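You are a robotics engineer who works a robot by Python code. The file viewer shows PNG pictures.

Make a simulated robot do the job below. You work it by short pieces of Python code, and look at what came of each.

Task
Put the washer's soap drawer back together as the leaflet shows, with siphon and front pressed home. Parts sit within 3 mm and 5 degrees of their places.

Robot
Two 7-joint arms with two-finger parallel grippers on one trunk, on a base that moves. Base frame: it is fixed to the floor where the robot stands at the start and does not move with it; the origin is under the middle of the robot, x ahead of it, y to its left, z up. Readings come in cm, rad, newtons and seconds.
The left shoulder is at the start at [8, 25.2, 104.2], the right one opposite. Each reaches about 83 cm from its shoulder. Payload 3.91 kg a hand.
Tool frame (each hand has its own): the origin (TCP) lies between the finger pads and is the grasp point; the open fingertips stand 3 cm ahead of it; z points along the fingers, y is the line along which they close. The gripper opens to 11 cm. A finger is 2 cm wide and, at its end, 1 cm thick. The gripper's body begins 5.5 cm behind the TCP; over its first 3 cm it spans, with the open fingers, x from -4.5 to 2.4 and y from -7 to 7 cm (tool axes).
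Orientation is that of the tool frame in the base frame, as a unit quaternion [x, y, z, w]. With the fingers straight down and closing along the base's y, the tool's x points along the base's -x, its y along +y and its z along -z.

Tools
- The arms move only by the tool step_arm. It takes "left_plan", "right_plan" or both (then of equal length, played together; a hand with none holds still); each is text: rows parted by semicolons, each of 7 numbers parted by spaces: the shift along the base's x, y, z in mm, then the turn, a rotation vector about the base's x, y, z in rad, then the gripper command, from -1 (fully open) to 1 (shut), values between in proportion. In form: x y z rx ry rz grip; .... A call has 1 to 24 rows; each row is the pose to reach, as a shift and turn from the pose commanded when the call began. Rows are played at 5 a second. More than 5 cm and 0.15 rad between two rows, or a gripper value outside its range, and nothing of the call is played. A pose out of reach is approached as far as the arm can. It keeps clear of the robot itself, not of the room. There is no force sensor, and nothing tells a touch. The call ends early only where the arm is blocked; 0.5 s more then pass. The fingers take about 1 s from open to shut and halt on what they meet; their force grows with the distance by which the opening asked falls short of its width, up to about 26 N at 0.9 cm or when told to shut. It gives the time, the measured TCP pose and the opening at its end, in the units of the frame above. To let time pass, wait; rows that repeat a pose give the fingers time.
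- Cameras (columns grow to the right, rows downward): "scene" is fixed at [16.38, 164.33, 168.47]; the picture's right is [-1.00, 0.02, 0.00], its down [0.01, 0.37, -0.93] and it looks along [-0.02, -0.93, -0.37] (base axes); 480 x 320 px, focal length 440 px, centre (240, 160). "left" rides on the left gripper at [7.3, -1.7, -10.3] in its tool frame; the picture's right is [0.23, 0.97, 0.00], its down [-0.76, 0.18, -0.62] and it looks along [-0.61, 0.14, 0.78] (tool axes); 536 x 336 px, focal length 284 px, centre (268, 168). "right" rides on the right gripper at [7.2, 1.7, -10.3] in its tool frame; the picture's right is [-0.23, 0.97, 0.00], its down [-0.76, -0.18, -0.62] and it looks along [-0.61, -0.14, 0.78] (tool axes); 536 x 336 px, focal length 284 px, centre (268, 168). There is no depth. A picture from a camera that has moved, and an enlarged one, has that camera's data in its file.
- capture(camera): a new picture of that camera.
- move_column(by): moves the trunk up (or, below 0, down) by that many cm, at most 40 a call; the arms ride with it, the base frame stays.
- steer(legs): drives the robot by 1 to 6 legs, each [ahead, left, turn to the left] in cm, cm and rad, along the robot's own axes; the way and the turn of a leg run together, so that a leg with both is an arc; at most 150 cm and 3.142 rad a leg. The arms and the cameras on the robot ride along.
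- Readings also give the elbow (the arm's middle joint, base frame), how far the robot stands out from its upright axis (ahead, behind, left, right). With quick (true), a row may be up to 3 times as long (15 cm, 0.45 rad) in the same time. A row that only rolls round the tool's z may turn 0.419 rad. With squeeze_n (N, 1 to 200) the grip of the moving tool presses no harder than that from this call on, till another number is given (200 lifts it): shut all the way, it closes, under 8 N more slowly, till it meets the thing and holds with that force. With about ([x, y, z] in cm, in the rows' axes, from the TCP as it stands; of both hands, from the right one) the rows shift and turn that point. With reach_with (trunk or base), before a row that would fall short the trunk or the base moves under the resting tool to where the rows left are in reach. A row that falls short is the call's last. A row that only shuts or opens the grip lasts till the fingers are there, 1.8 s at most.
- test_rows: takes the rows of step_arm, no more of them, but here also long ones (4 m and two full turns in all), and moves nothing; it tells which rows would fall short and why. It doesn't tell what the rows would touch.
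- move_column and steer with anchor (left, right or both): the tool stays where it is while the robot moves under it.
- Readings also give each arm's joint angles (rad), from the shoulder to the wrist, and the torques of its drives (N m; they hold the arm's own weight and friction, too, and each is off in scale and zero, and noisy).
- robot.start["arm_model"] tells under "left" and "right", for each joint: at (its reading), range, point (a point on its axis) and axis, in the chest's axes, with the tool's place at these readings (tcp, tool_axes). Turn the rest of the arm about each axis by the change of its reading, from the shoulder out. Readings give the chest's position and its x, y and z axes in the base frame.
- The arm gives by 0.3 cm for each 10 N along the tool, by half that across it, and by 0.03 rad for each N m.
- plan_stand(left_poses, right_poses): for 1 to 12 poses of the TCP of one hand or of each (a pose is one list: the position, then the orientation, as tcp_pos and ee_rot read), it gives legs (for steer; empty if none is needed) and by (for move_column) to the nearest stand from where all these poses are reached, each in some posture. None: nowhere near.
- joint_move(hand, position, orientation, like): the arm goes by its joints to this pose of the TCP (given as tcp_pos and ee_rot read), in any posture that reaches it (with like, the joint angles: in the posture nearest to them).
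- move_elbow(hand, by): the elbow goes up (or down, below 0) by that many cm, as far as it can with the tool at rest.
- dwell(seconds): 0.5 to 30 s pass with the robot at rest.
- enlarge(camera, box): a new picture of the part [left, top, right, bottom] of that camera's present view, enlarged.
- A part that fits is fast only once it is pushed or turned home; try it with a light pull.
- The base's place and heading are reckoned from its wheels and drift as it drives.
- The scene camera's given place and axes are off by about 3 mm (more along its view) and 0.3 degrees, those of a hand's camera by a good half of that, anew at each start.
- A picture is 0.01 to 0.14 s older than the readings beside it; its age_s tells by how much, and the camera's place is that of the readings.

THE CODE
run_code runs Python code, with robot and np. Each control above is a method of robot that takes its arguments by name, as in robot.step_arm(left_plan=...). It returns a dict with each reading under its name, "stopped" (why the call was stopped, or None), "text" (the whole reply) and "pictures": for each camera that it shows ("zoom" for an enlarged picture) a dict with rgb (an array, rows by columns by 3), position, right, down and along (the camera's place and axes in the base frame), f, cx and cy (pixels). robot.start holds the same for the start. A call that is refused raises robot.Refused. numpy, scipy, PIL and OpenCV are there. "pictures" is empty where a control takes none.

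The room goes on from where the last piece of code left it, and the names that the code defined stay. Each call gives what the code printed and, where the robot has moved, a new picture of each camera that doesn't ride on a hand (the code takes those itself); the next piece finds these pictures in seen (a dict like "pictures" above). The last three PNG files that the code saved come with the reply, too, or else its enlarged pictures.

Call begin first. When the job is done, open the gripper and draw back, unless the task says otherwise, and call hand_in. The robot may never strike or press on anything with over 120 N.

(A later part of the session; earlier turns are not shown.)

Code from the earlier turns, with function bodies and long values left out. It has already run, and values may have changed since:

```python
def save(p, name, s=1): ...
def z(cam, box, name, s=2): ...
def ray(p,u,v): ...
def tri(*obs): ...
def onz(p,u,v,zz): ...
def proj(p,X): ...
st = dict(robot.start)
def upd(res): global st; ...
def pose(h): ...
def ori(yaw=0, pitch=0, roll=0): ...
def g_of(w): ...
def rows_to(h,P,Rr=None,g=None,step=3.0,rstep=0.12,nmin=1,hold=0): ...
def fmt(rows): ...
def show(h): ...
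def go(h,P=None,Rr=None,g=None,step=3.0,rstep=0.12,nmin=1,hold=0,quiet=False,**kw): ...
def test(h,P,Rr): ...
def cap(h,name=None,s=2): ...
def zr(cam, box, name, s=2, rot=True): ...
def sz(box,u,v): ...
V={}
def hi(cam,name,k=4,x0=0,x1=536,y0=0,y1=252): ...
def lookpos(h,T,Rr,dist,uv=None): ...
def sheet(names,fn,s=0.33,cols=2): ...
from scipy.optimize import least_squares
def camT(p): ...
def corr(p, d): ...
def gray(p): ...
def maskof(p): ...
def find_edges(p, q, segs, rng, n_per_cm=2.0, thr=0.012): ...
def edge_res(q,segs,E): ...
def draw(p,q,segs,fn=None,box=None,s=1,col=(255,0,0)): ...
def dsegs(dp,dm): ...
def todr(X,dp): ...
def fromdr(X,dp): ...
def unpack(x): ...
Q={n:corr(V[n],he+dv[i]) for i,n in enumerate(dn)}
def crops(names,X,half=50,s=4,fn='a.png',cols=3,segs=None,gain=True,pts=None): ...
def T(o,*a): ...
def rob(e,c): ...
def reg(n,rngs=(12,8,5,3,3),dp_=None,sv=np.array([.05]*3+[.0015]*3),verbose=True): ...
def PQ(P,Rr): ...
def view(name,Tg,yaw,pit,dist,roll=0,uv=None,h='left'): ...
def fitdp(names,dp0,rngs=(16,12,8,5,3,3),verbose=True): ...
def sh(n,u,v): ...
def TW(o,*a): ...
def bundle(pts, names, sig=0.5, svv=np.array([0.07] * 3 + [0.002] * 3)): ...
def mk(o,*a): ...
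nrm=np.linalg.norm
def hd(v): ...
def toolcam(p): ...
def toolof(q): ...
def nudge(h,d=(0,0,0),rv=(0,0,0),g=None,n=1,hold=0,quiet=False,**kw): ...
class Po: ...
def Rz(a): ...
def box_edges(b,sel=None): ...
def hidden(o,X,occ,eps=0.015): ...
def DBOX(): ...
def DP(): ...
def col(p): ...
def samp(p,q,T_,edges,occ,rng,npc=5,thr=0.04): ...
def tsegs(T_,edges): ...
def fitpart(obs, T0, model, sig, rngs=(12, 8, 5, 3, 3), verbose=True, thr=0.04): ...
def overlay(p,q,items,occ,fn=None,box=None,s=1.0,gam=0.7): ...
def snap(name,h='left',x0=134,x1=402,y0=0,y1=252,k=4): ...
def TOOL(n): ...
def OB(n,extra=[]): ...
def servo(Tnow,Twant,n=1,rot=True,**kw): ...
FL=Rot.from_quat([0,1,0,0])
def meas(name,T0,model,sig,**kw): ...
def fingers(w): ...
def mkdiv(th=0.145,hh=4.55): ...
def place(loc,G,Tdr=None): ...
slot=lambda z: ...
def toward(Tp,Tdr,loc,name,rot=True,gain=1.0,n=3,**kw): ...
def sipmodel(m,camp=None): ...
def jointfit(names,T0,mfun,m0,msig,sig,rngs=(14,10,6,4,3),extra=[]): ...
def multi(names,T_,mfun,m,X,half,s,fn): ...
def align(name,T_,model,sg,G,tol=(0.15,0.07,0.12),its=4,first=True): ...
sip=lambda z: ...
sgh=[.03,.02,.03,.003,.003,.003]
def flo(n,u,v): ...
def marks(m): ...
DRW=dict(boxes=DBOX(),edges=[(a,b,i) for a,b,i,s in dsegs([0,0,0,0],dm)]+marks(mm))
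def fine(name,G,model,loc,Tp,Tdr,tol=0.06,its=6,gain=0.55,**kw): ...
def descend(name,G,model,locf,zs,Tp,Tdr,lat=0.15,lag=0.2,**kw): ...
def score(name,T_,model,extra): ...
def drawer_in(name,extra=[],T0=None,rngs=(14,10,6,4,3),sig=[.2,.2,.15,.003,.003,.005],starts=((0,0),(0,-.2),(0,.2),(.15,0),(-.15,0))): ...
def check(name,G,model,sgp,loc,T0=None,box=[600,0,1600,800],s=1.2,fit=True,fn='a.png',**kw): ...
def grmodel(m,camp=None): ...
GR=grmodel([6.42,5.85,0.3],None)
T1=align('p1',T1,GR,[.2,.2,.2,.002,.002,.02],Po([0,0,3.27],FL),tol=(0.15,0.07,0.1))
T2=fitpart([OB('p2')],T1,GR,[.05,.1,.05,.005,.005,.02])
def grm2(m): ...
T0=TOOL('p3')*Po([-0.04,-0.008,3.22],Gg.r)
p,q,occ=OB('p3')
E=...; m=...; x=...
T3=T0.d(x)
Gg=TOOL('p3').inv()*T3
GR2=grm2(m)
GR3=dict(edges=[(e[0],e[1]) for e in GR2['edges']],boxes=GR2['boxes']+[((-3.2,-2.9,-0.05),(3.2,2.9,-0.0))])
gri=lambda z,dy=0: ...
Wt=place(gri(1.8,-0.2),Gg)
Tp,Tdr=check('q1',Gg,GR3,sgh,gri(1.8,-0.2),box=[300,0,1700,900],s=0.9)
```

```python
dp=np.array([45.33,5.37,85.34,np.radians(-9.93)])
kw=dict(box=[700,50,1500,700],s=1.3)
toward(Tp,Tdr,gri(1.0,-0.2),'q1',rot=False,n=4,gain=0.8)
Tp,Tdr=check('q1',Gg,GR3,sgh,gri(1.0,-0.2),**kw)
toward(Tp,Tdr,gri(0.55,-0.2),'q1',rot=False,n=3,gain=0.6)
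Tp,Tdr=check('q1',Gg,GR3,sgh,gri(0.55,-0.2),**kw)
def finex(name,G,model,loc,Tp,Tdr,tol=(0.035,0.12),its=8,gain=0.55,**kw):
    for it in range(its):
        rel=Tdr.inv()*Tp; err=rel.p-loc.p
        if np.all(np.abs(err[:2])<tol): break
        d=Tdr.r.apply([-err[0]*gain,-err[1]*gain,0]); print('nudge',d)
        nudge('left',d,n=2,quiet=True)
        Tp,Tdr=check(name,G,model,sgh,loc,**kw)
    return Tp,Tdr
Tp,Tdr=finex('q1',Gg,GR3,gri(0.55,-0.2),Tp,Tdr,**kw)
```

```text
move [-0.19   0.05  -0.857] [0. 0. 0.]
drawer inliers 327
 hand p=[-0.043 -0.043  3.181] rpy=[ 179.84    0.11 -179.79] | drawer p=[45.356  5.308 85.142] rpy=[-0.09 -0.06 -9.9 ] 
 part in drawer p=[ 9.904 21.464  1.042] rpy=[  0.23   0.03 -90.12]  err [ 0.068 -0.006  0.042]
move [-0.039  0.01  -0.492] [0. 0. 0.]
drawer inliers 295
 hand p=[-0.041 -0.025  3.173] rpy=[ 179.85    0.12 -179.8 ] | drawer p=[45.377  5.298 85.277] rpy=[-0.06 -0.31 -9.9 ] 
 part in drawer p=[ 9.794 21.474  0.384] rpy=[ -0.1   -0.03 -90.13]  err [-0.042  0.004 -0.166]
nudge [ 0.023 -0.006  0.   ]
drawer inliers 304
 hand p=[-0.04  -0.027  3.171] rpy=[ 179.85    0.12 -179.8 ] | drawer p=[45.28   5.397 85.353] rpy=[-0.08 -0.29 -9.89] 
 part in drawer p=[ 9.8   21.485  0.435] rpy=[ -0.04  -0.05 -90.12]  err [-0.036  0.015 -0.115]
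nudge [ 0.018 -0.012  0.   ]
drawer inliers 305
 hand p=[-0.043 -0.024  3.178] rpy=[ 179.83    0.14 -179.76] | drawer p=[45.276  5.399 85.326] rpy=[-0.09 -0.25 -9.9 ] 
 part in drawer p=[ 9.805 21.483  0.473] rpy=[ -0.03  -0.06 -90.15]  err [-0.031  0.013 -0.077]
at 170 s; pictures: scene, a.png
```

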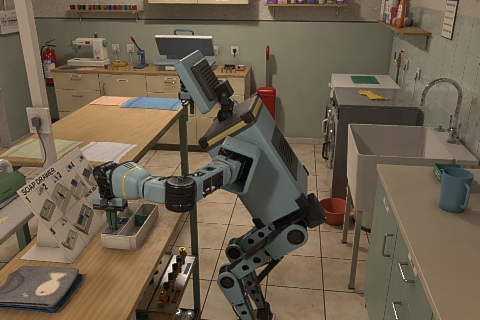

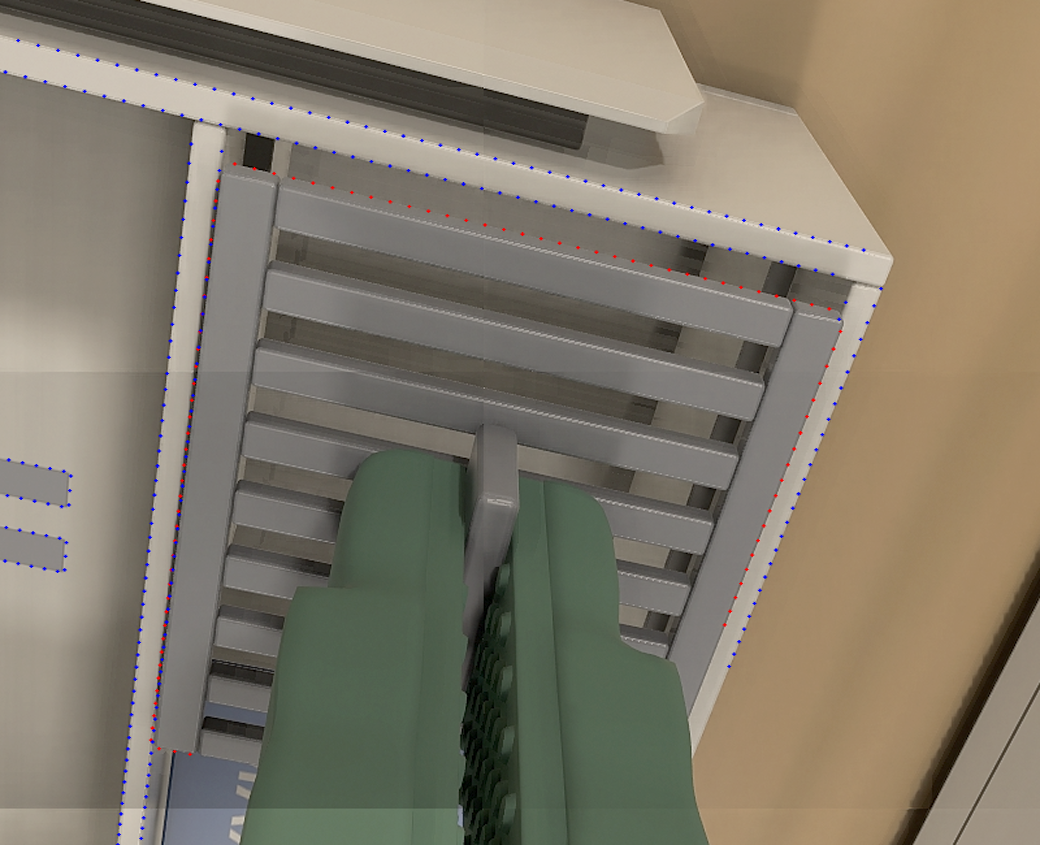

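```python
kw=dict(box=[700,50,1500,700],s=1.3,fit=False)
for k in range(2):
    nudge('left',(0,0,-0.25),n=4,quiet=True); print(st['left_joint torques'])
    Tp,Tdr=check('q2',Gg,GR3,sgh,gri(0,-0.2),**kw)
```

```text
[13.13, -2.55, 9.51, 0.57, 0.17, 0.04, 0.23]
drawer inliers 348
 hand p=[-0.058 -0.005  3.227] rpy=[ 179.8     0.16 -179.83] | drawer p=[45.378  5.229 85.249] rpy=[-0.13 -0.15 -9.84] 
 part in drawer p=[ 9.82  21.469  0.148] rpy=[  0.02  -0.08 -90.06]  err [-0.016 -0.001  0.148]
[13.28, -2.42, 9.42, 0.6, 0.19, 0.02, 0.25]
drawer inliers 356
 hand p=[-0.058 -0.005  3.227] rpy=[ 179.8     0.16 -179.83] | drawer p=[45.301  5.45  85.24 ] rpy=[ -0.05  -0.06 -10.  ] 
 part in drawer p=[ 9.822 21.471 -0.056] rpy=[  0.11  -0.08 -90.04]  err [-0.014  0.001 -0.056]
at 171 s; pictures: scene, a.png
```

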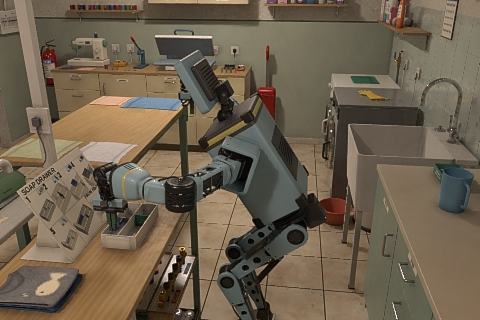

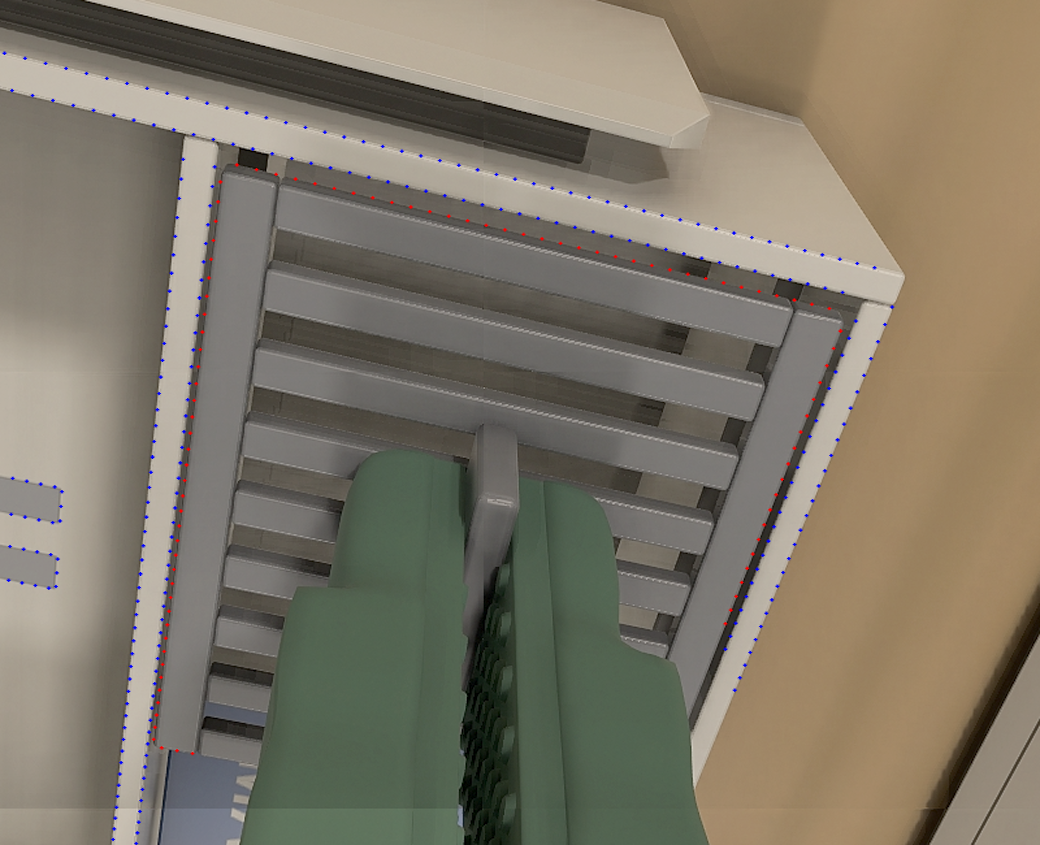

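```python
nudge('left',Tdr.r.apply([0,0.15,-0.45]),n=4,quiet=True)
Tp,Tdr=check('q2',Gg,GR3,sgh,gri(-0.5,0.02),**kw)
Tp,Tdr=finex('q2',Gg,GR3,gri(-0.5,0.02),Tp,Tdr,tol=(0.08,0.045),**kw)
```

```text
drawer inliers 326
 hand p=[-0.058 -0.005  3.227] rpy=[ 179.8     0.16 -179.83] | drawer p=[45.322  5.412 85.328] rpy=[-0.08 -0.11 -9.88] 
 part in drawer p=[ 9.807 21.556 -0.533] rpy=[  0.15  -0.1  -90.12]  err [-0.029 -0.134 -0.033]
nudge [ 0.028  0.07  -0.   ]
drawer inliers 323
 hand p=[-0.058 -0.005  3.227] rpy=[ 179.8     0.16 -179.83] | drawer p=[45.321  5.402 85.362] rpy=[-0.08 -0.12 -9.88] 
 part in drawer p=[ 9.807 21.566 -0.558] rpy=[  0.14  -0.1  -90.11]  err [-0.029 -0.124 -0.058]
nudge [ 0.028  0.064 -0.   ]
drawer inliers 331
 hand p=[-0.058 -0.005  3.227] rpy=[ 179.8     0.16 -179.83] | drawer p=[45.279  5.281 85.387] rpy=[  0.02  -0.09 -10.  ] 
 part in drawer p=[ 9.88  21.694 -0.56 ] rpy=[  0.08  -0.1  -90.1 ]  err [ 0.044  0.004 -0.06 ]
at 173 s; pictures: scene, a.png
```

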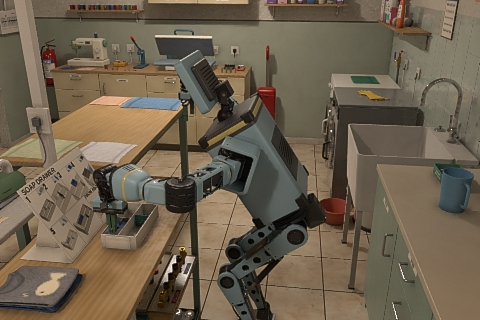

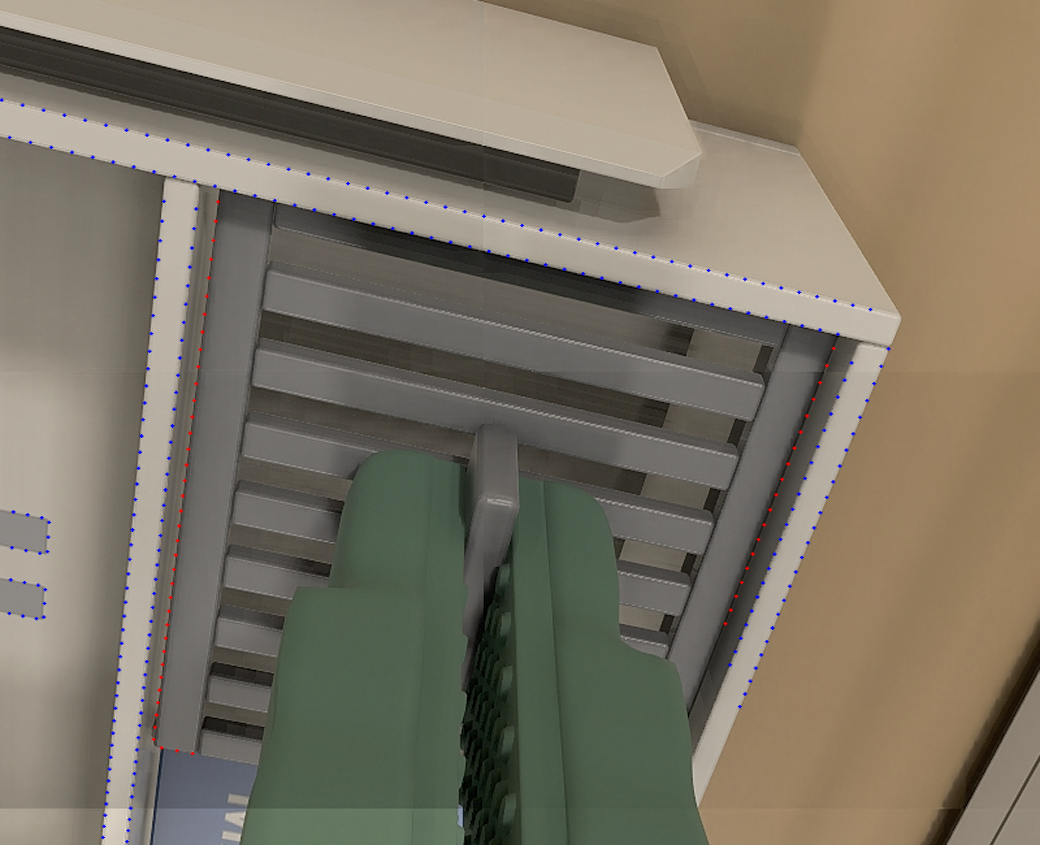

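```python
Tp,Tdr=descend('q3',Gg,GR3,gri,[-0.85,-1.15,-1.45,-1.68],Tp,Tdr,lat=0.12,lag=0.17,**kw)
print(st['left_joint torques'])
```

```text
drawer inliers 326
 hand p=[-0.058 -0.005  3.227] rpy=[ 179.8     0.16 -179.83] | drawer p=[45.33   5.389 85.359] rpy=[-0.05 -0.1  -9.87] 
 part in drawer p=[ 9.798 21.694 -0.752] rpy=[  0.1   -0.07 -90.11]  err [-0.038  0.024  0.098]
drawer inliers 313
 hand p=[-0.058 -0.005  3.227] rpy=[ 179.8     0.16 -179.83] | drawer p=[45.213  5.327 85.384] rpy=[-0.07 -0.08 -9.88] 
 part in drawer p=[ 9.84  21.702 -1.314] rpy=[  0.07  -0.07 -90.11]  err [ 0.004  0.032 -0.164]
drawer inliers 317
 hand p=[-0.058 -0.005  3.227] rpy=[ 179.8     0.16 -179.83] | drawer p=[45.222  5.327 85.405] rpy=[-0.07 -0.09 -9.88] 
 part in drawer p=[ 9.838 21.707 -1.324] rpy=[  0.1   -0.08 -90.11]  err [0.002 0.037 0.126]
drawer inliers 314
 hand p=[-0.058 -0.005  3.227] rpy=[ 179.8     0.16 -179.83] | drawer p=[45.246  5.476 85.378] rpy=[-0.09 -0.04 -9.92] 
 part in drawer p=[ 9.851 21.702 -1.599] rpy=[  0.05  -0.04 -90.12]  err [0.015 0.032 0.081]
[10.9, -2.83, 8.25, 0.53, 0.38, 0.05, 0.2]
at 177 s; pictures: scene, a.png
```

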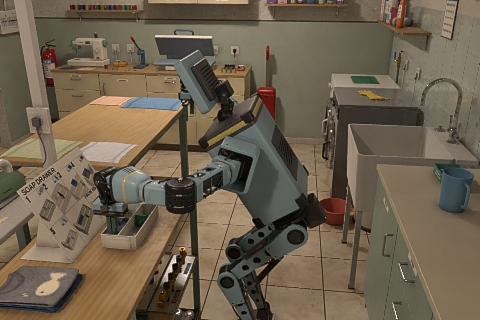

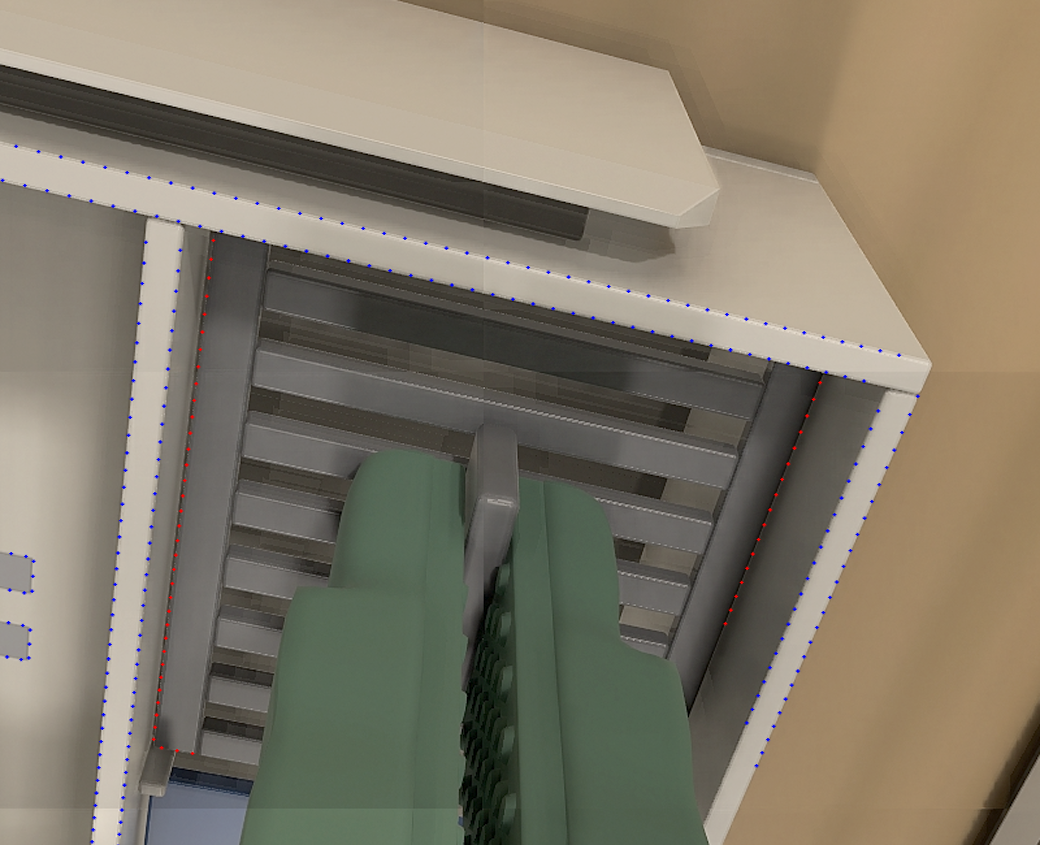

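```python
nudge('left',g=g_of(1.8),hold=4)
nudge('left',(0,0,4),n=6)
nudge('left',Tdr.r.apply([0,3,6]),n=3); upd(robot.dwell(seconds=0.5))
snap('r1',x0=0,x1=536)
Tdr=drawer_in('r1'); print(Tdr)
Tp=fitpart([OB('r1',[(Tdr,DRW['boxes'])])],Tdr*gri(-1.6),dict(edges=GR3['edges'],boxes=GR2['boxes']),[.1,.1,.2,.01,.01,.01],rngs=(4,3,3)); print('grille',Tdr.inv()*Tp)
overlay(V['r1'],Q['r1'],[(Tp,GR2,(255,0,0)),(Tdr,DRW,(0,0,255))],OB('r1')[2]+[(Tdr,DRW['boxes'])],'a.png',[500,0,1500,800],1.2);
```

```text
left pos [58.74 25.16 86.88] z [ 0.003 -0.    -1.   ] y [ 0.985 -0.173  0.003] w 1.78 t 178.3
left pos [58.59 25.19 90.82] z [ 0.003 -0.    -1.   ] y [ 0.985 -0.173  0.003] w 1.79 t 179.9
left pos [58.98 28.25 96.68] z [ 0.003 -0.003 -1.   ] y [ 0.985 -0.173  0.003] w 1.79 t 180.9
drawer inliers 468
p=[45.243  5.323 85.227] rpy=[ 0.    0.03 -9.83]
fit [(269, 0.25)] dx [-0.082 -0.049  0.146] [-0.02  0.61 -0.01] sd [0.02  0.007 0.047] [0.44 0.31 0.19]
grille p=[ 9.787 21.752 -1.454] rpy=[ -0.02   0.61 -90.01]
at 181 s; pictures: scene, a.png
```

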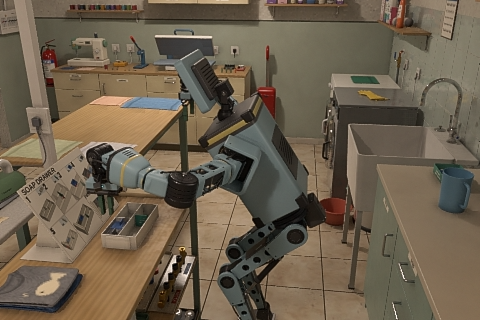

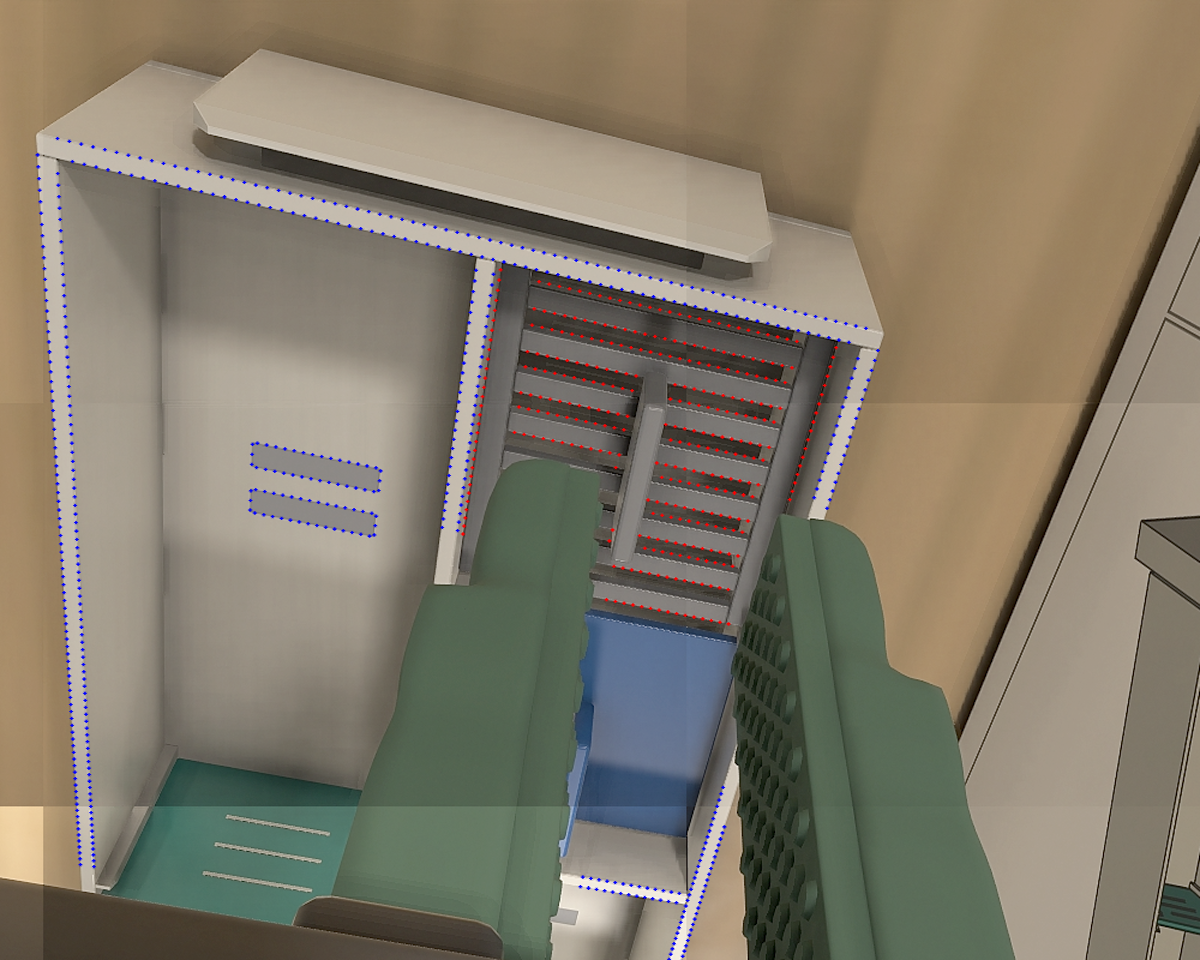

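```python
dp=np.array([45.27,5.35,85.3,np.radians(-9.87)])
nudge('left',(-3,-3,3),g=-1.0,n=5)
view('r2',fromdr([8,19,-1],dp),-10,-5,26); V['r2']['w']=11
Tdr2=drawer_in('r2'); print(Tdr2)
def reQ(n,Tdr):
    # express the view in the drawer's own frame
    o,Rm=camT(Q[n]); q=dict(Q[n]); q['position']=Tdr.inv()(o); q['right'],q['down'],q['along']=(Tdr.r.inv().as_matrix()@Rm).T; V[n+'d']=V[n]; Q[n+'d']=q
reQ('r1',Tdr); reQ('r2',Tdr2)
tabs=[(np.array([9.836+s*.2,21.7-1.5,-0.02]),np.array([9.836+s*.2,21.7+1.5,-0.02])) for s in(-1,1)]
o1=crops(['r1d','r2d'],[9.836,21.7,-0.5],half=200,s=1.8,fn='a.png',cols=2)
```

```text
left pos [56.27 25.08 99.85] z [ 0.     0.003 -1.   ] y [ 0.985 -0.173 -0.   ] w 10.94 t 182.9
left pos [54.92 23.05 98.18] z [-0.081  0.019 -0.997] y [0.166 0.986 0.005] w 10.94 t 186.0
drawer inliers 729
p=[45.413  5.366 85.202] rpy=[ 0.02  0.   -9.71]
at 186 s; pictures: scene, a.png
```

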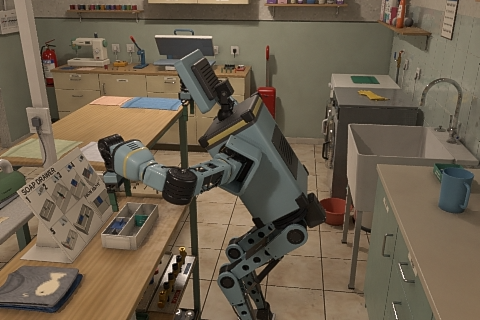

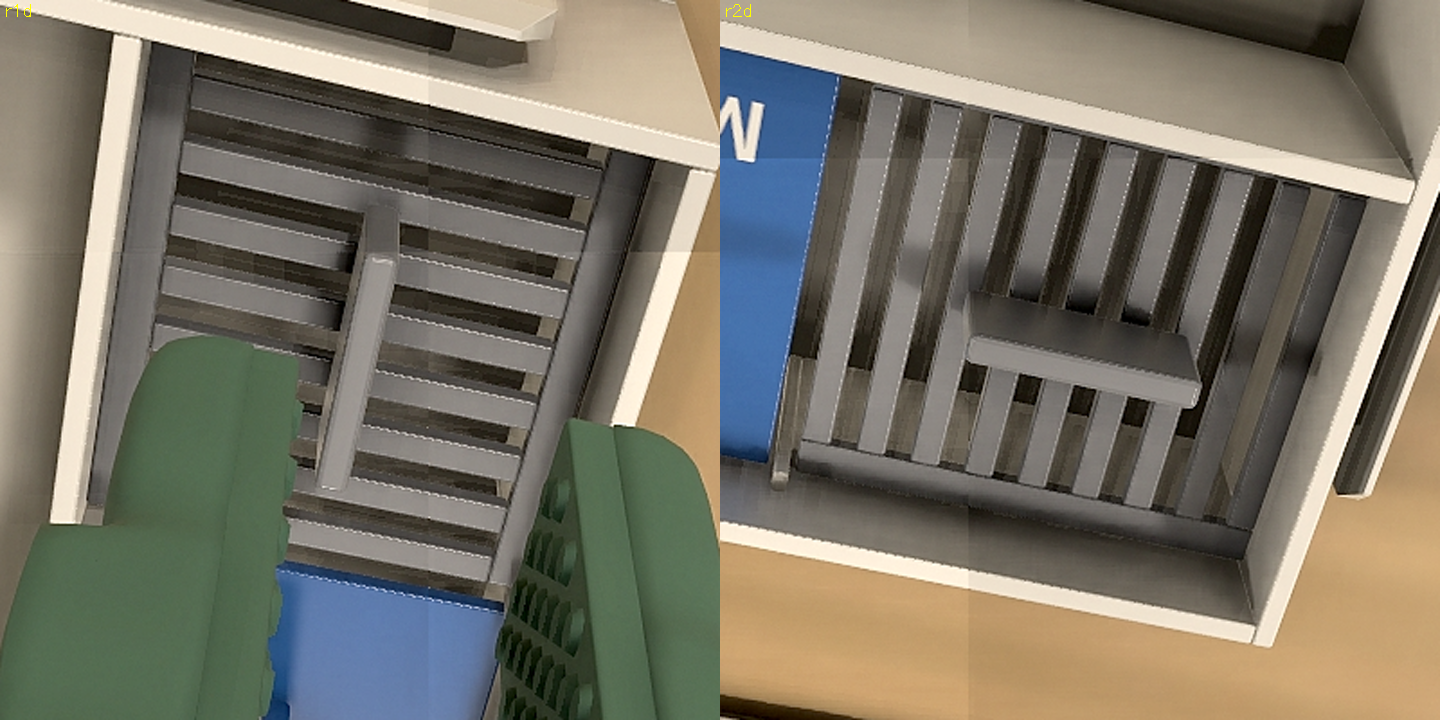

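```python
TW(o1,('r1d',382,259),('r2d',1197,394)); TW(o1,('r1d',332,488),('r2d',969,348))
LA,LB,LC=np.array([64.7,-4.2,80]),np.array([70.7,37.9,80]),np.array([79.65,-6.4,106.8])
LP=np.array([LA+s*(LB-LA)+t*(LC-LA) for s in np.linspace(0,1,43) for t in np.linspace(0,1,31)])
def clear(Tl):
    X=Tl.inv()(LP); best=1e9
    for lo,hi_ in [((-1.2,-7.5,-5.5),(1.2,7.5,3)),((-4.5,-7.5,-9),(2.5,7.5,-5.5)),((-5.5,-7.5,-24),(5.5,7.5,-9)),((4,-4.5,-14),(10,1.5,-8))]:
        best=min(best,nrm(np.maximum(np.maximum(np.array(lo)-X,X-np.array(hi_)),0),axis=1).min())
    return best
FP=[69.5,-18,85]
for yaw,pit,dist in [(-10,0,28),(-50,10,30),(-80,10,28),(30,5,28),(70,10,28),(-100,5,28)]:
    Rr=ori(yaw,pit); P=lookpos('left',FP,Rr,dist); print(yaw,pit,P,round(clear(Po(P,Rr)),1)); test('left',P,Rr)
```

```text
[ 9.776 23.162 -0.049] [0.01, 0.01]
[ 9.808 20.214 -0.078] [0.0, 0.0]
-10 0 [ 66.263 -17.531 100.566] 7.0
every row is in reach
-50 10 [ 64.834 -12.795 101.45 ] 4.5
every row is in reach
-80 10 [ 68.373 -12.185  99.762] 3.2
every row is in reach
30 5 [ 65.555 -20.393 100.222] 12.7
every row is in reach
70 10 [ 67.569 -23.599  99.762] 16.6
left hand would fall short: row 10 (row 10: the arm would meet the robot's body; short by 1.8 cm and 0.052 rad; no clear posture reaches the last pose from here; it does with the base 10.0 cm ahead and 0.0 to the left; it does with the tool turned by [-0.087, -0.244, -0.052] rad about the base axes; with reach_with the robot looks for a place from which the rows are in reach)
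-100 5 [ 70.202 -13.439 100.222] 3.1
every row is in reach
at 186 s; pictures: scene
```

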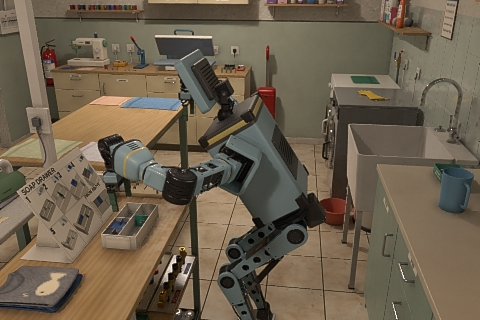

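```python
go('left',[52,5,104],ori(-30,0))
go('left',[56,-12,104],ori(-30,0))
for nm,(Tg_,yaw,pit,dist) in dict(u1=([66,-17.5,85],-85,12,31),u2=([68,-17.5,85],-45,14,31),u3=([70,-18,85],-10,0,30),u4=([69,-18,85],35,5,30)).items():
    Rr=ori(yaw,pit); P=lookpos('left',Tg_,Rr,dist); print(nm,round(clear(Po(P,Rr)),1))
    view(nm,Tg_,yaw,pit,dist); V[nm]['w']=11
sheet(['u1','u2','u3','u4'],'a.png',0.4)
```

```text
left pos [ 52.26   4.9  104.19] z [-0.003  0.005 -1.   ] y [0.504 0.864 0.003] w 10.94 t 188.3
left pos [ 55.79 -12.24 103.72] z [-0.001 -0.004 -1.   ] y [ 0.496  0.868 -0.004] w 10.94 t 189.9
u1 3.5
left pos [ 65.29  -9.15 102.09] z [ 0.017 -0.21  -0.977] y [ 0.996  0.084 -0.   ] w 10.94 t 192.1
u2 6.5
left pos [ 61.53 -11.67 101.9 ] z [ 0.169 -0.164 -0.972] y [0.705 0.709 0.003] w 10.94 t 194.1
u3 7.8
left pos [ 65.71 -17.31 102.29] z [ 0.     0.002 -1.   ] y [0.171 0.985 0.002] w 10.94 t 196.3
u4 15.1
left pos [ 64.76 -21.53 102.09] z [ 0.077  0.049 -0.996] y [-0.571  0.821 -0.003] w 10.94 t 198.6
at 199 s; pictures: scene, a.png
```

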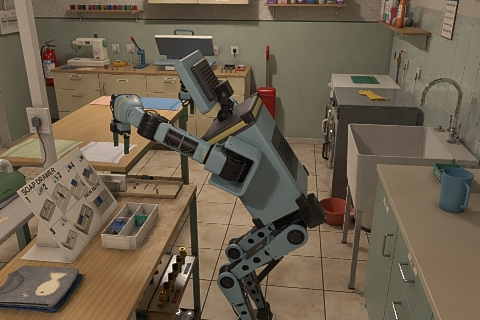

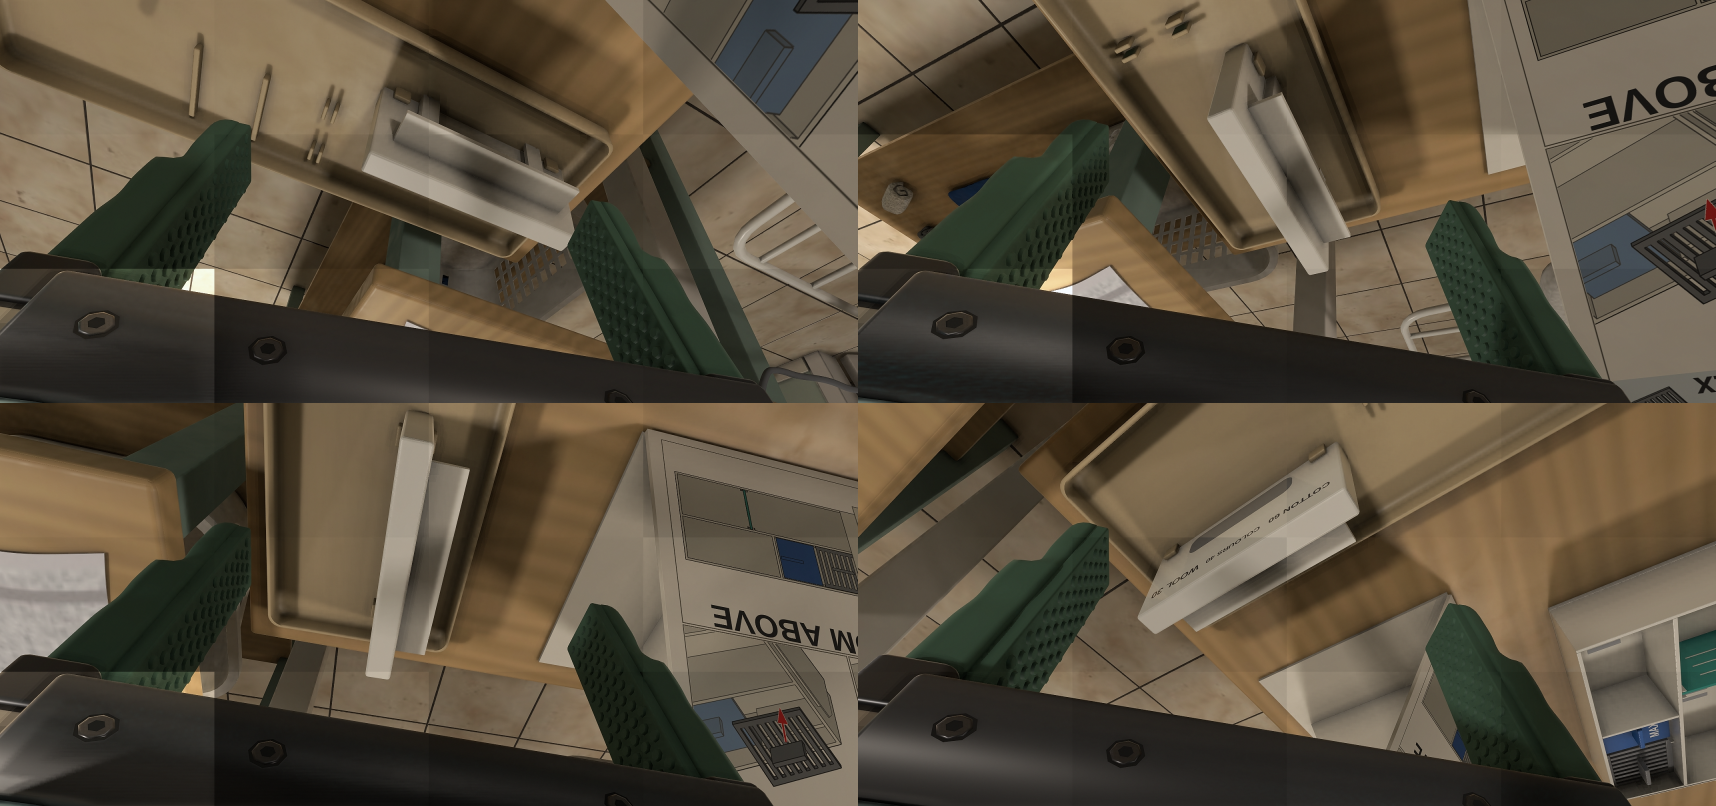

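```python
un=['u1','u2','u3','u4']
def su(n,u,v):
    i=un.index(n); return (Q[n],(u-858*(i%2))/0.4,(v-403*(i//2))/0.4)
a_=tri(su('u1',363,170),su('u2',1209,116),su('u4',1357,505)); b_=tri(su('u1',565,250),su('u2',1310,275),su('u3',366,677),su('u4',1138,619)); print(a_,b_)
o1=crops(un,[63.3,-16.5,84.5],half=170,s=2,fn='a.png',cols=2)
o2=crops(un,[75.5,-18.3,84.5],half=170,s=2,fn='b.png',cols=2)
```

```text
(array([ 63.285, -18.067,  88.723]), [0.2, 0.26, 0.11]) (array([ 78.896, -20.902,  87.872]), [0.08, 0.08, 0.04, 0.03])
at 199 s; pictures: a.png, b.png
```

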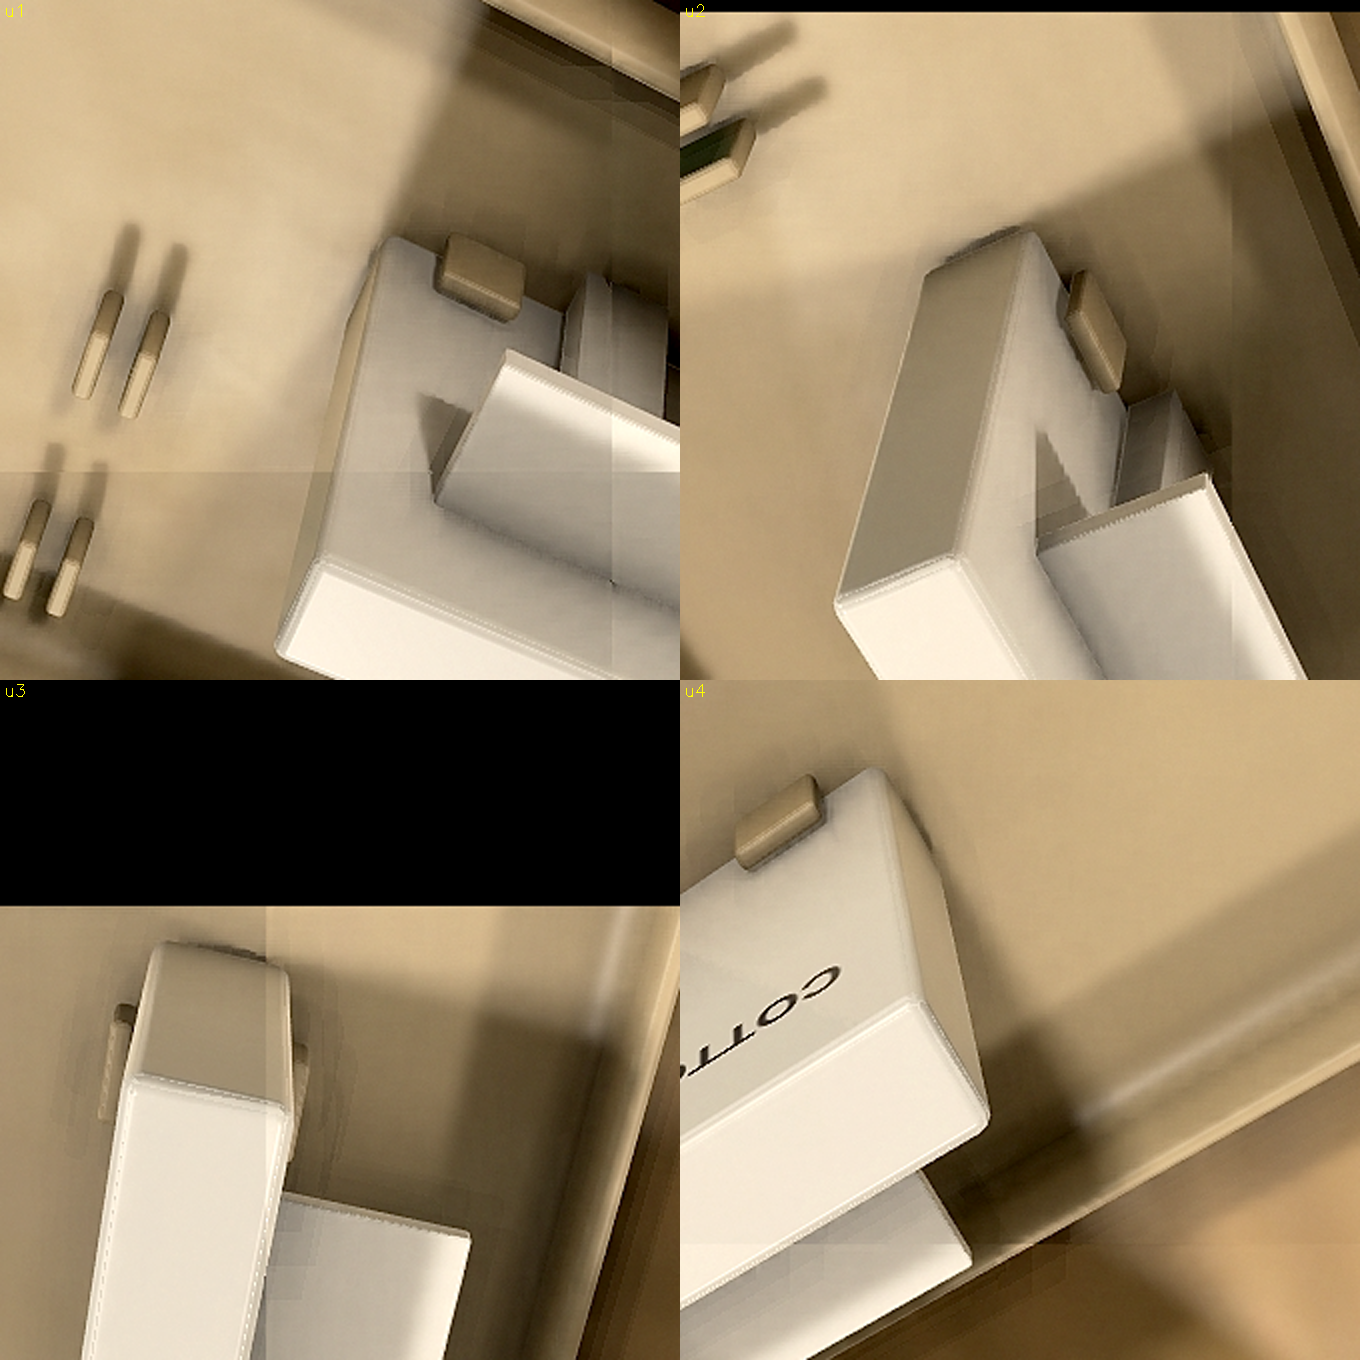

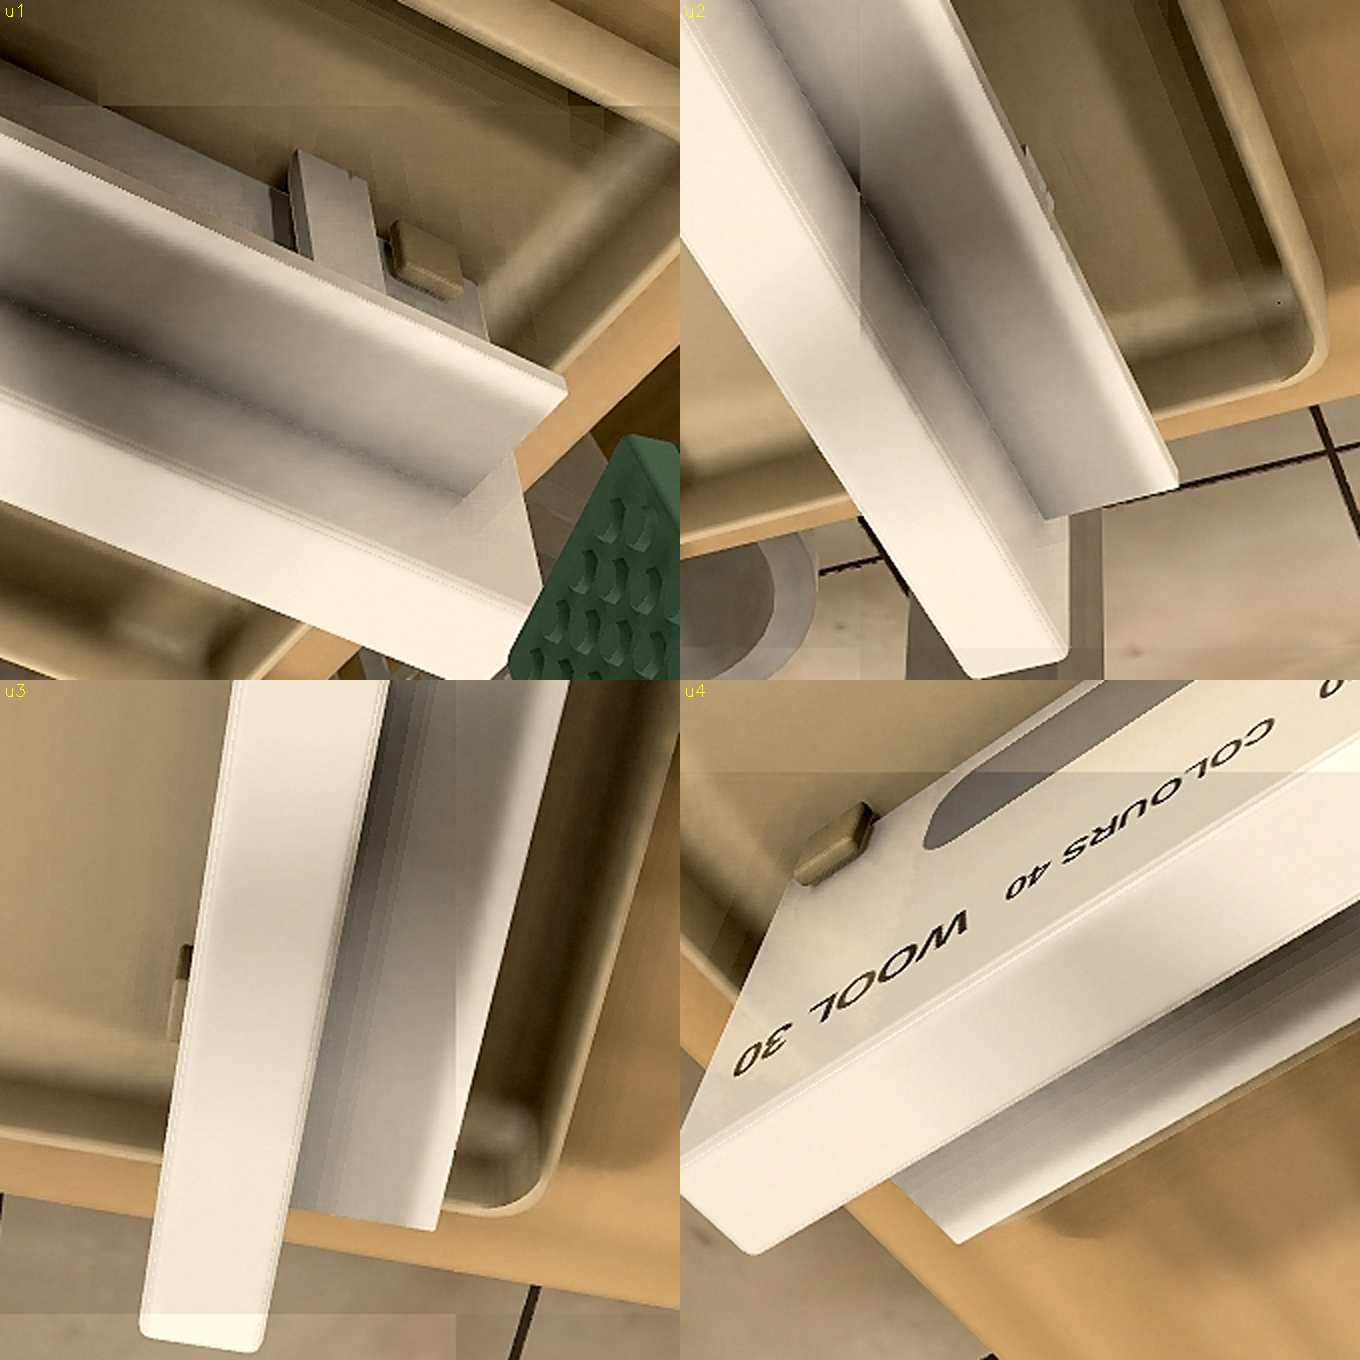

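```python
pts=dict(
lipN=mk(o1,('u1',503,362),('u2',1205,486),('u3',471,1240),('u4',970,1264)),
lipNb=mk(o1,('u1',507,348),('u2',1207,474),('u3',469,1232)),
rootN=mk(o1,('u1',437,502),('u2',1040,554)),
lipF=mk(o2,('u1',567,393),('u2',1178,487),('u3',436,1230),('u4',958,1245)),
rootF=mk(o2,('u1',463,499),('u2',1044,519)),
tNF=mk(o1,('u1',275,655),('u2',834,604),('u3',128,1076),('u4',915,997)),
tNB=mk(o1,('u1',321,558),('u2',955,557),('u3',290,1110),('u4',991,1121)),
tFF=mk(o2,('u2',972,682),('u3',139,1334)),
tFB=mk(o2,('u2',1070,660),('u3',262,1355),('u4',752,1258)),
bNB=mk(o1,('u1',390,234),('u2',1031,229),('u3',287,967)),
bNF=mk(o1,('u2',925,272),('u3',158,939),('u4',877,765)),
rNo=mk(o1,('u1',590,272),('u2',1175,390)),
rNr=mk(o1,('u1',563,313),('u2',1127,404)),
rFi=mk(o2,('u1',299,148),('u2',1026,143)),
rFo=mk(o2,('u1',366,183),('u2',1054,205)))
PF=bundle(pts,un,sig=1.0)
yaw=hd(PF['lipF']-PF['lipN']); Rf=Rz(yaw)
mid=(PF['lipF']+PF['lipN'])/2
yb=np.mean([Rf.inv().apply(PF[k]-mid)[1] for k in('rootN','rootF')]); zt=np.mean([PF[k][2] for k in('tNF','tNB','tFF','tFB')])
Tf0=Po(mid+Rf.apply([0,yb,zt-mid[2]]),Rf); print(Tf0)
for k,X in PF.items(): print(k,Tf0.inv()(X))
```

```text
u1 [-0.01   0.004 -0.04 ] [ 0.031 -0.042  0.031]
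u2 [-0.02   0.    -0.033] [ 0.    -0.013 -0.043]
u3 [-0.064  0.005  0.105] [-0.096 -0.064  0.01 ]
u4 [0.031 0.022 0.001] [ 0.024  0.075 -0.004]
lipN [ 65.172 -15.049  86.143] [1.1, 0.4, 0.7, 0.6]
lipNb [ 65.177 -15.045  85.853] [0.5, 0.3, 0.1]
rootN [ 64.886 -17.199  86.181] [0.1, 0.1]
lipF [ 77.965 -16.882  86.215] [0.7, 0.6, 0.5, 0.6]
rootF [ 77.649 -19.1    86.185] [0.4, 0.4]
tNF [ 63.383 -18.769  87.983] [0.7, 0.8, 0.1, 0.1]
tNB [ 63.593 -17.165  88.003] [1.2, 0.8, 0.3, 1.0]
tFF [ 78.719 -21.003  88.006] [0.6, 0.5]
tFB [ 78.925 -19.302  88.058] [0.5, 1.0, 0.6]
bNB [ 63.596 -17.143  80.486] [0.8, 0.8, 1.2]
bNF [ 63.368 -18.746  80.42 ] [0.3, 0.7, 0.6]
rNo [ 66.456 -16.785  80.402] [0.2, 0.2]
rNr [ 66.259 -17.455  80.488] [0.8, 0.7]
rFi [ 75.083 -18.054  80.317] [0.3, 0.3]
rFo [ 76.262 -18.154  80.572] [0.6, 0.6]
p=[ 71.256 -18.148  88.013] rpy=[ 0.    0.   -8.15]
lipN [-6.462  2.205 -1.87 ]
lipNb [-6.457  2.21  -2.159]
rootN [-6.44   0.036 -1.831]
lipF [ 6.462  2.205 -1.797]
rootF [ 6.463 -0.036 -1.828]
tNF [-7.705 -1.731 -0.029]
tNB [-7.725 -0.114 -0.01 ]
tFF [ 7.792 -1.768 -0.006]
tFB [ 7.755 -0.055  0.045]
bNB [-7.725 -0.092 -7.526]
bNF [-7.723 -1.711 -7.593]
rNo [-4.944  0.668 -7.611]
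rNr [-5.045 -0.023 -7.524]
rFi [ 3.775  0.635 -7.696]
rFo [ 4.956  0.704 -7.44 ]
at 199 s; pictures: none, as the robot has not moved
```

```python
Tf=Po(Tf0([0,-0.02,0.03]),Tf0.r)
pb=((-7.8,-1.8,-7.6),(7.8,0,0)); lb=((-6.47,0,-2.17),(6.47,2.23,-1.86))
rails=[((3.8,0,-7.6),(5.0,0.7,-2.17)),((-5.0,0,-7.6),(-3.8,0.7,-2.17))]
A3=lambda *a: np.array(a,float)
FR=dict(boxes=[((-7.76,-1.76,-7.6),(7.76,-0.04,-0.04)),lb],edges=[
 (A3(-6.3,2.23,-1.87),A3(6.3,2.23,-1.87),A3(0,-1,0)),
 (A3(-6.47,0.4,-2.16),A3(-6.47,2.1,-2.16),A3(1,0,0)),
 (A3(6.47,0.5,-1.87),A3(6.47,2.1,-1.87),A3(-1,0,0)),
 (A3(7.77,-1.6,-0.04),A3(7.77,-0.2,-0.04),A3(-1,0,0)),
 (A3(-7.6,-1.8,-0.14),A3(7.6,-1.8,-0.14),A3(0,1,0)),
 (A3(-7.6,-0.01,-0.1),A3(7.6,-0.01,-0.1),A3(0,-1,0))])
FRV=dict(boxes=[pb,lb]+rails,edges=sum([box_edges(b) for b in [pb,lb]+rails],[]))
Gf0=Po([0,-0.9,1.45],FL).inv()
Wt=Tf*Gf0.inv(); print(Wt,clear(Wt),clear(Po(Wt.p+[0,0,9],Wt.r)))
go('left',Wt.p+[-2,0,9],Wt.r,g=g_of(4.0)); upd(robot.dwell(seconds=0.5))
snap('v1'); 
T1=fitpart([OB('v1')],Tf,FR,[.1,.1,.1,.002,.002,.01],rngs=(10,8,5,3,3)); print(T1,TOOL('v1').inv()*T1,Gf0)
overlay(V['v1'],Q['v1'],[(T1,FR,(255,0,0))],OB('v1')[2],'a.png',[100,0,1000,900],1.0);
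```

```text
p=[ 71.125 -19.058  89.493] rpy=[180.     0.   171.85] 6.244582827128266 6.260454506108218
left pos [ 69.15 -19.03  98.16] z [-0.002  0.    -1.   ] y [ 0.142  0.99  -0.   ] w 3.96 t 200.9
fit [(215, 0.13)] dx [0.02  0.015 0.054] [ 0.05 -0.    0.01] sd [0.012 0.005 0.029] [0.1  0.11 0.05]
p=[ 71.275 -18.156  88.097] rpy=[ 0.05 -0.   -8.14] p=[-1.848  1.107 10.219] rpy=[ 179.95    0.09 -179.77] p=[-0.    0.9   1.45] rpy=[-180.    0.  180.]
at 201 s; pictures: scene, a.png
```

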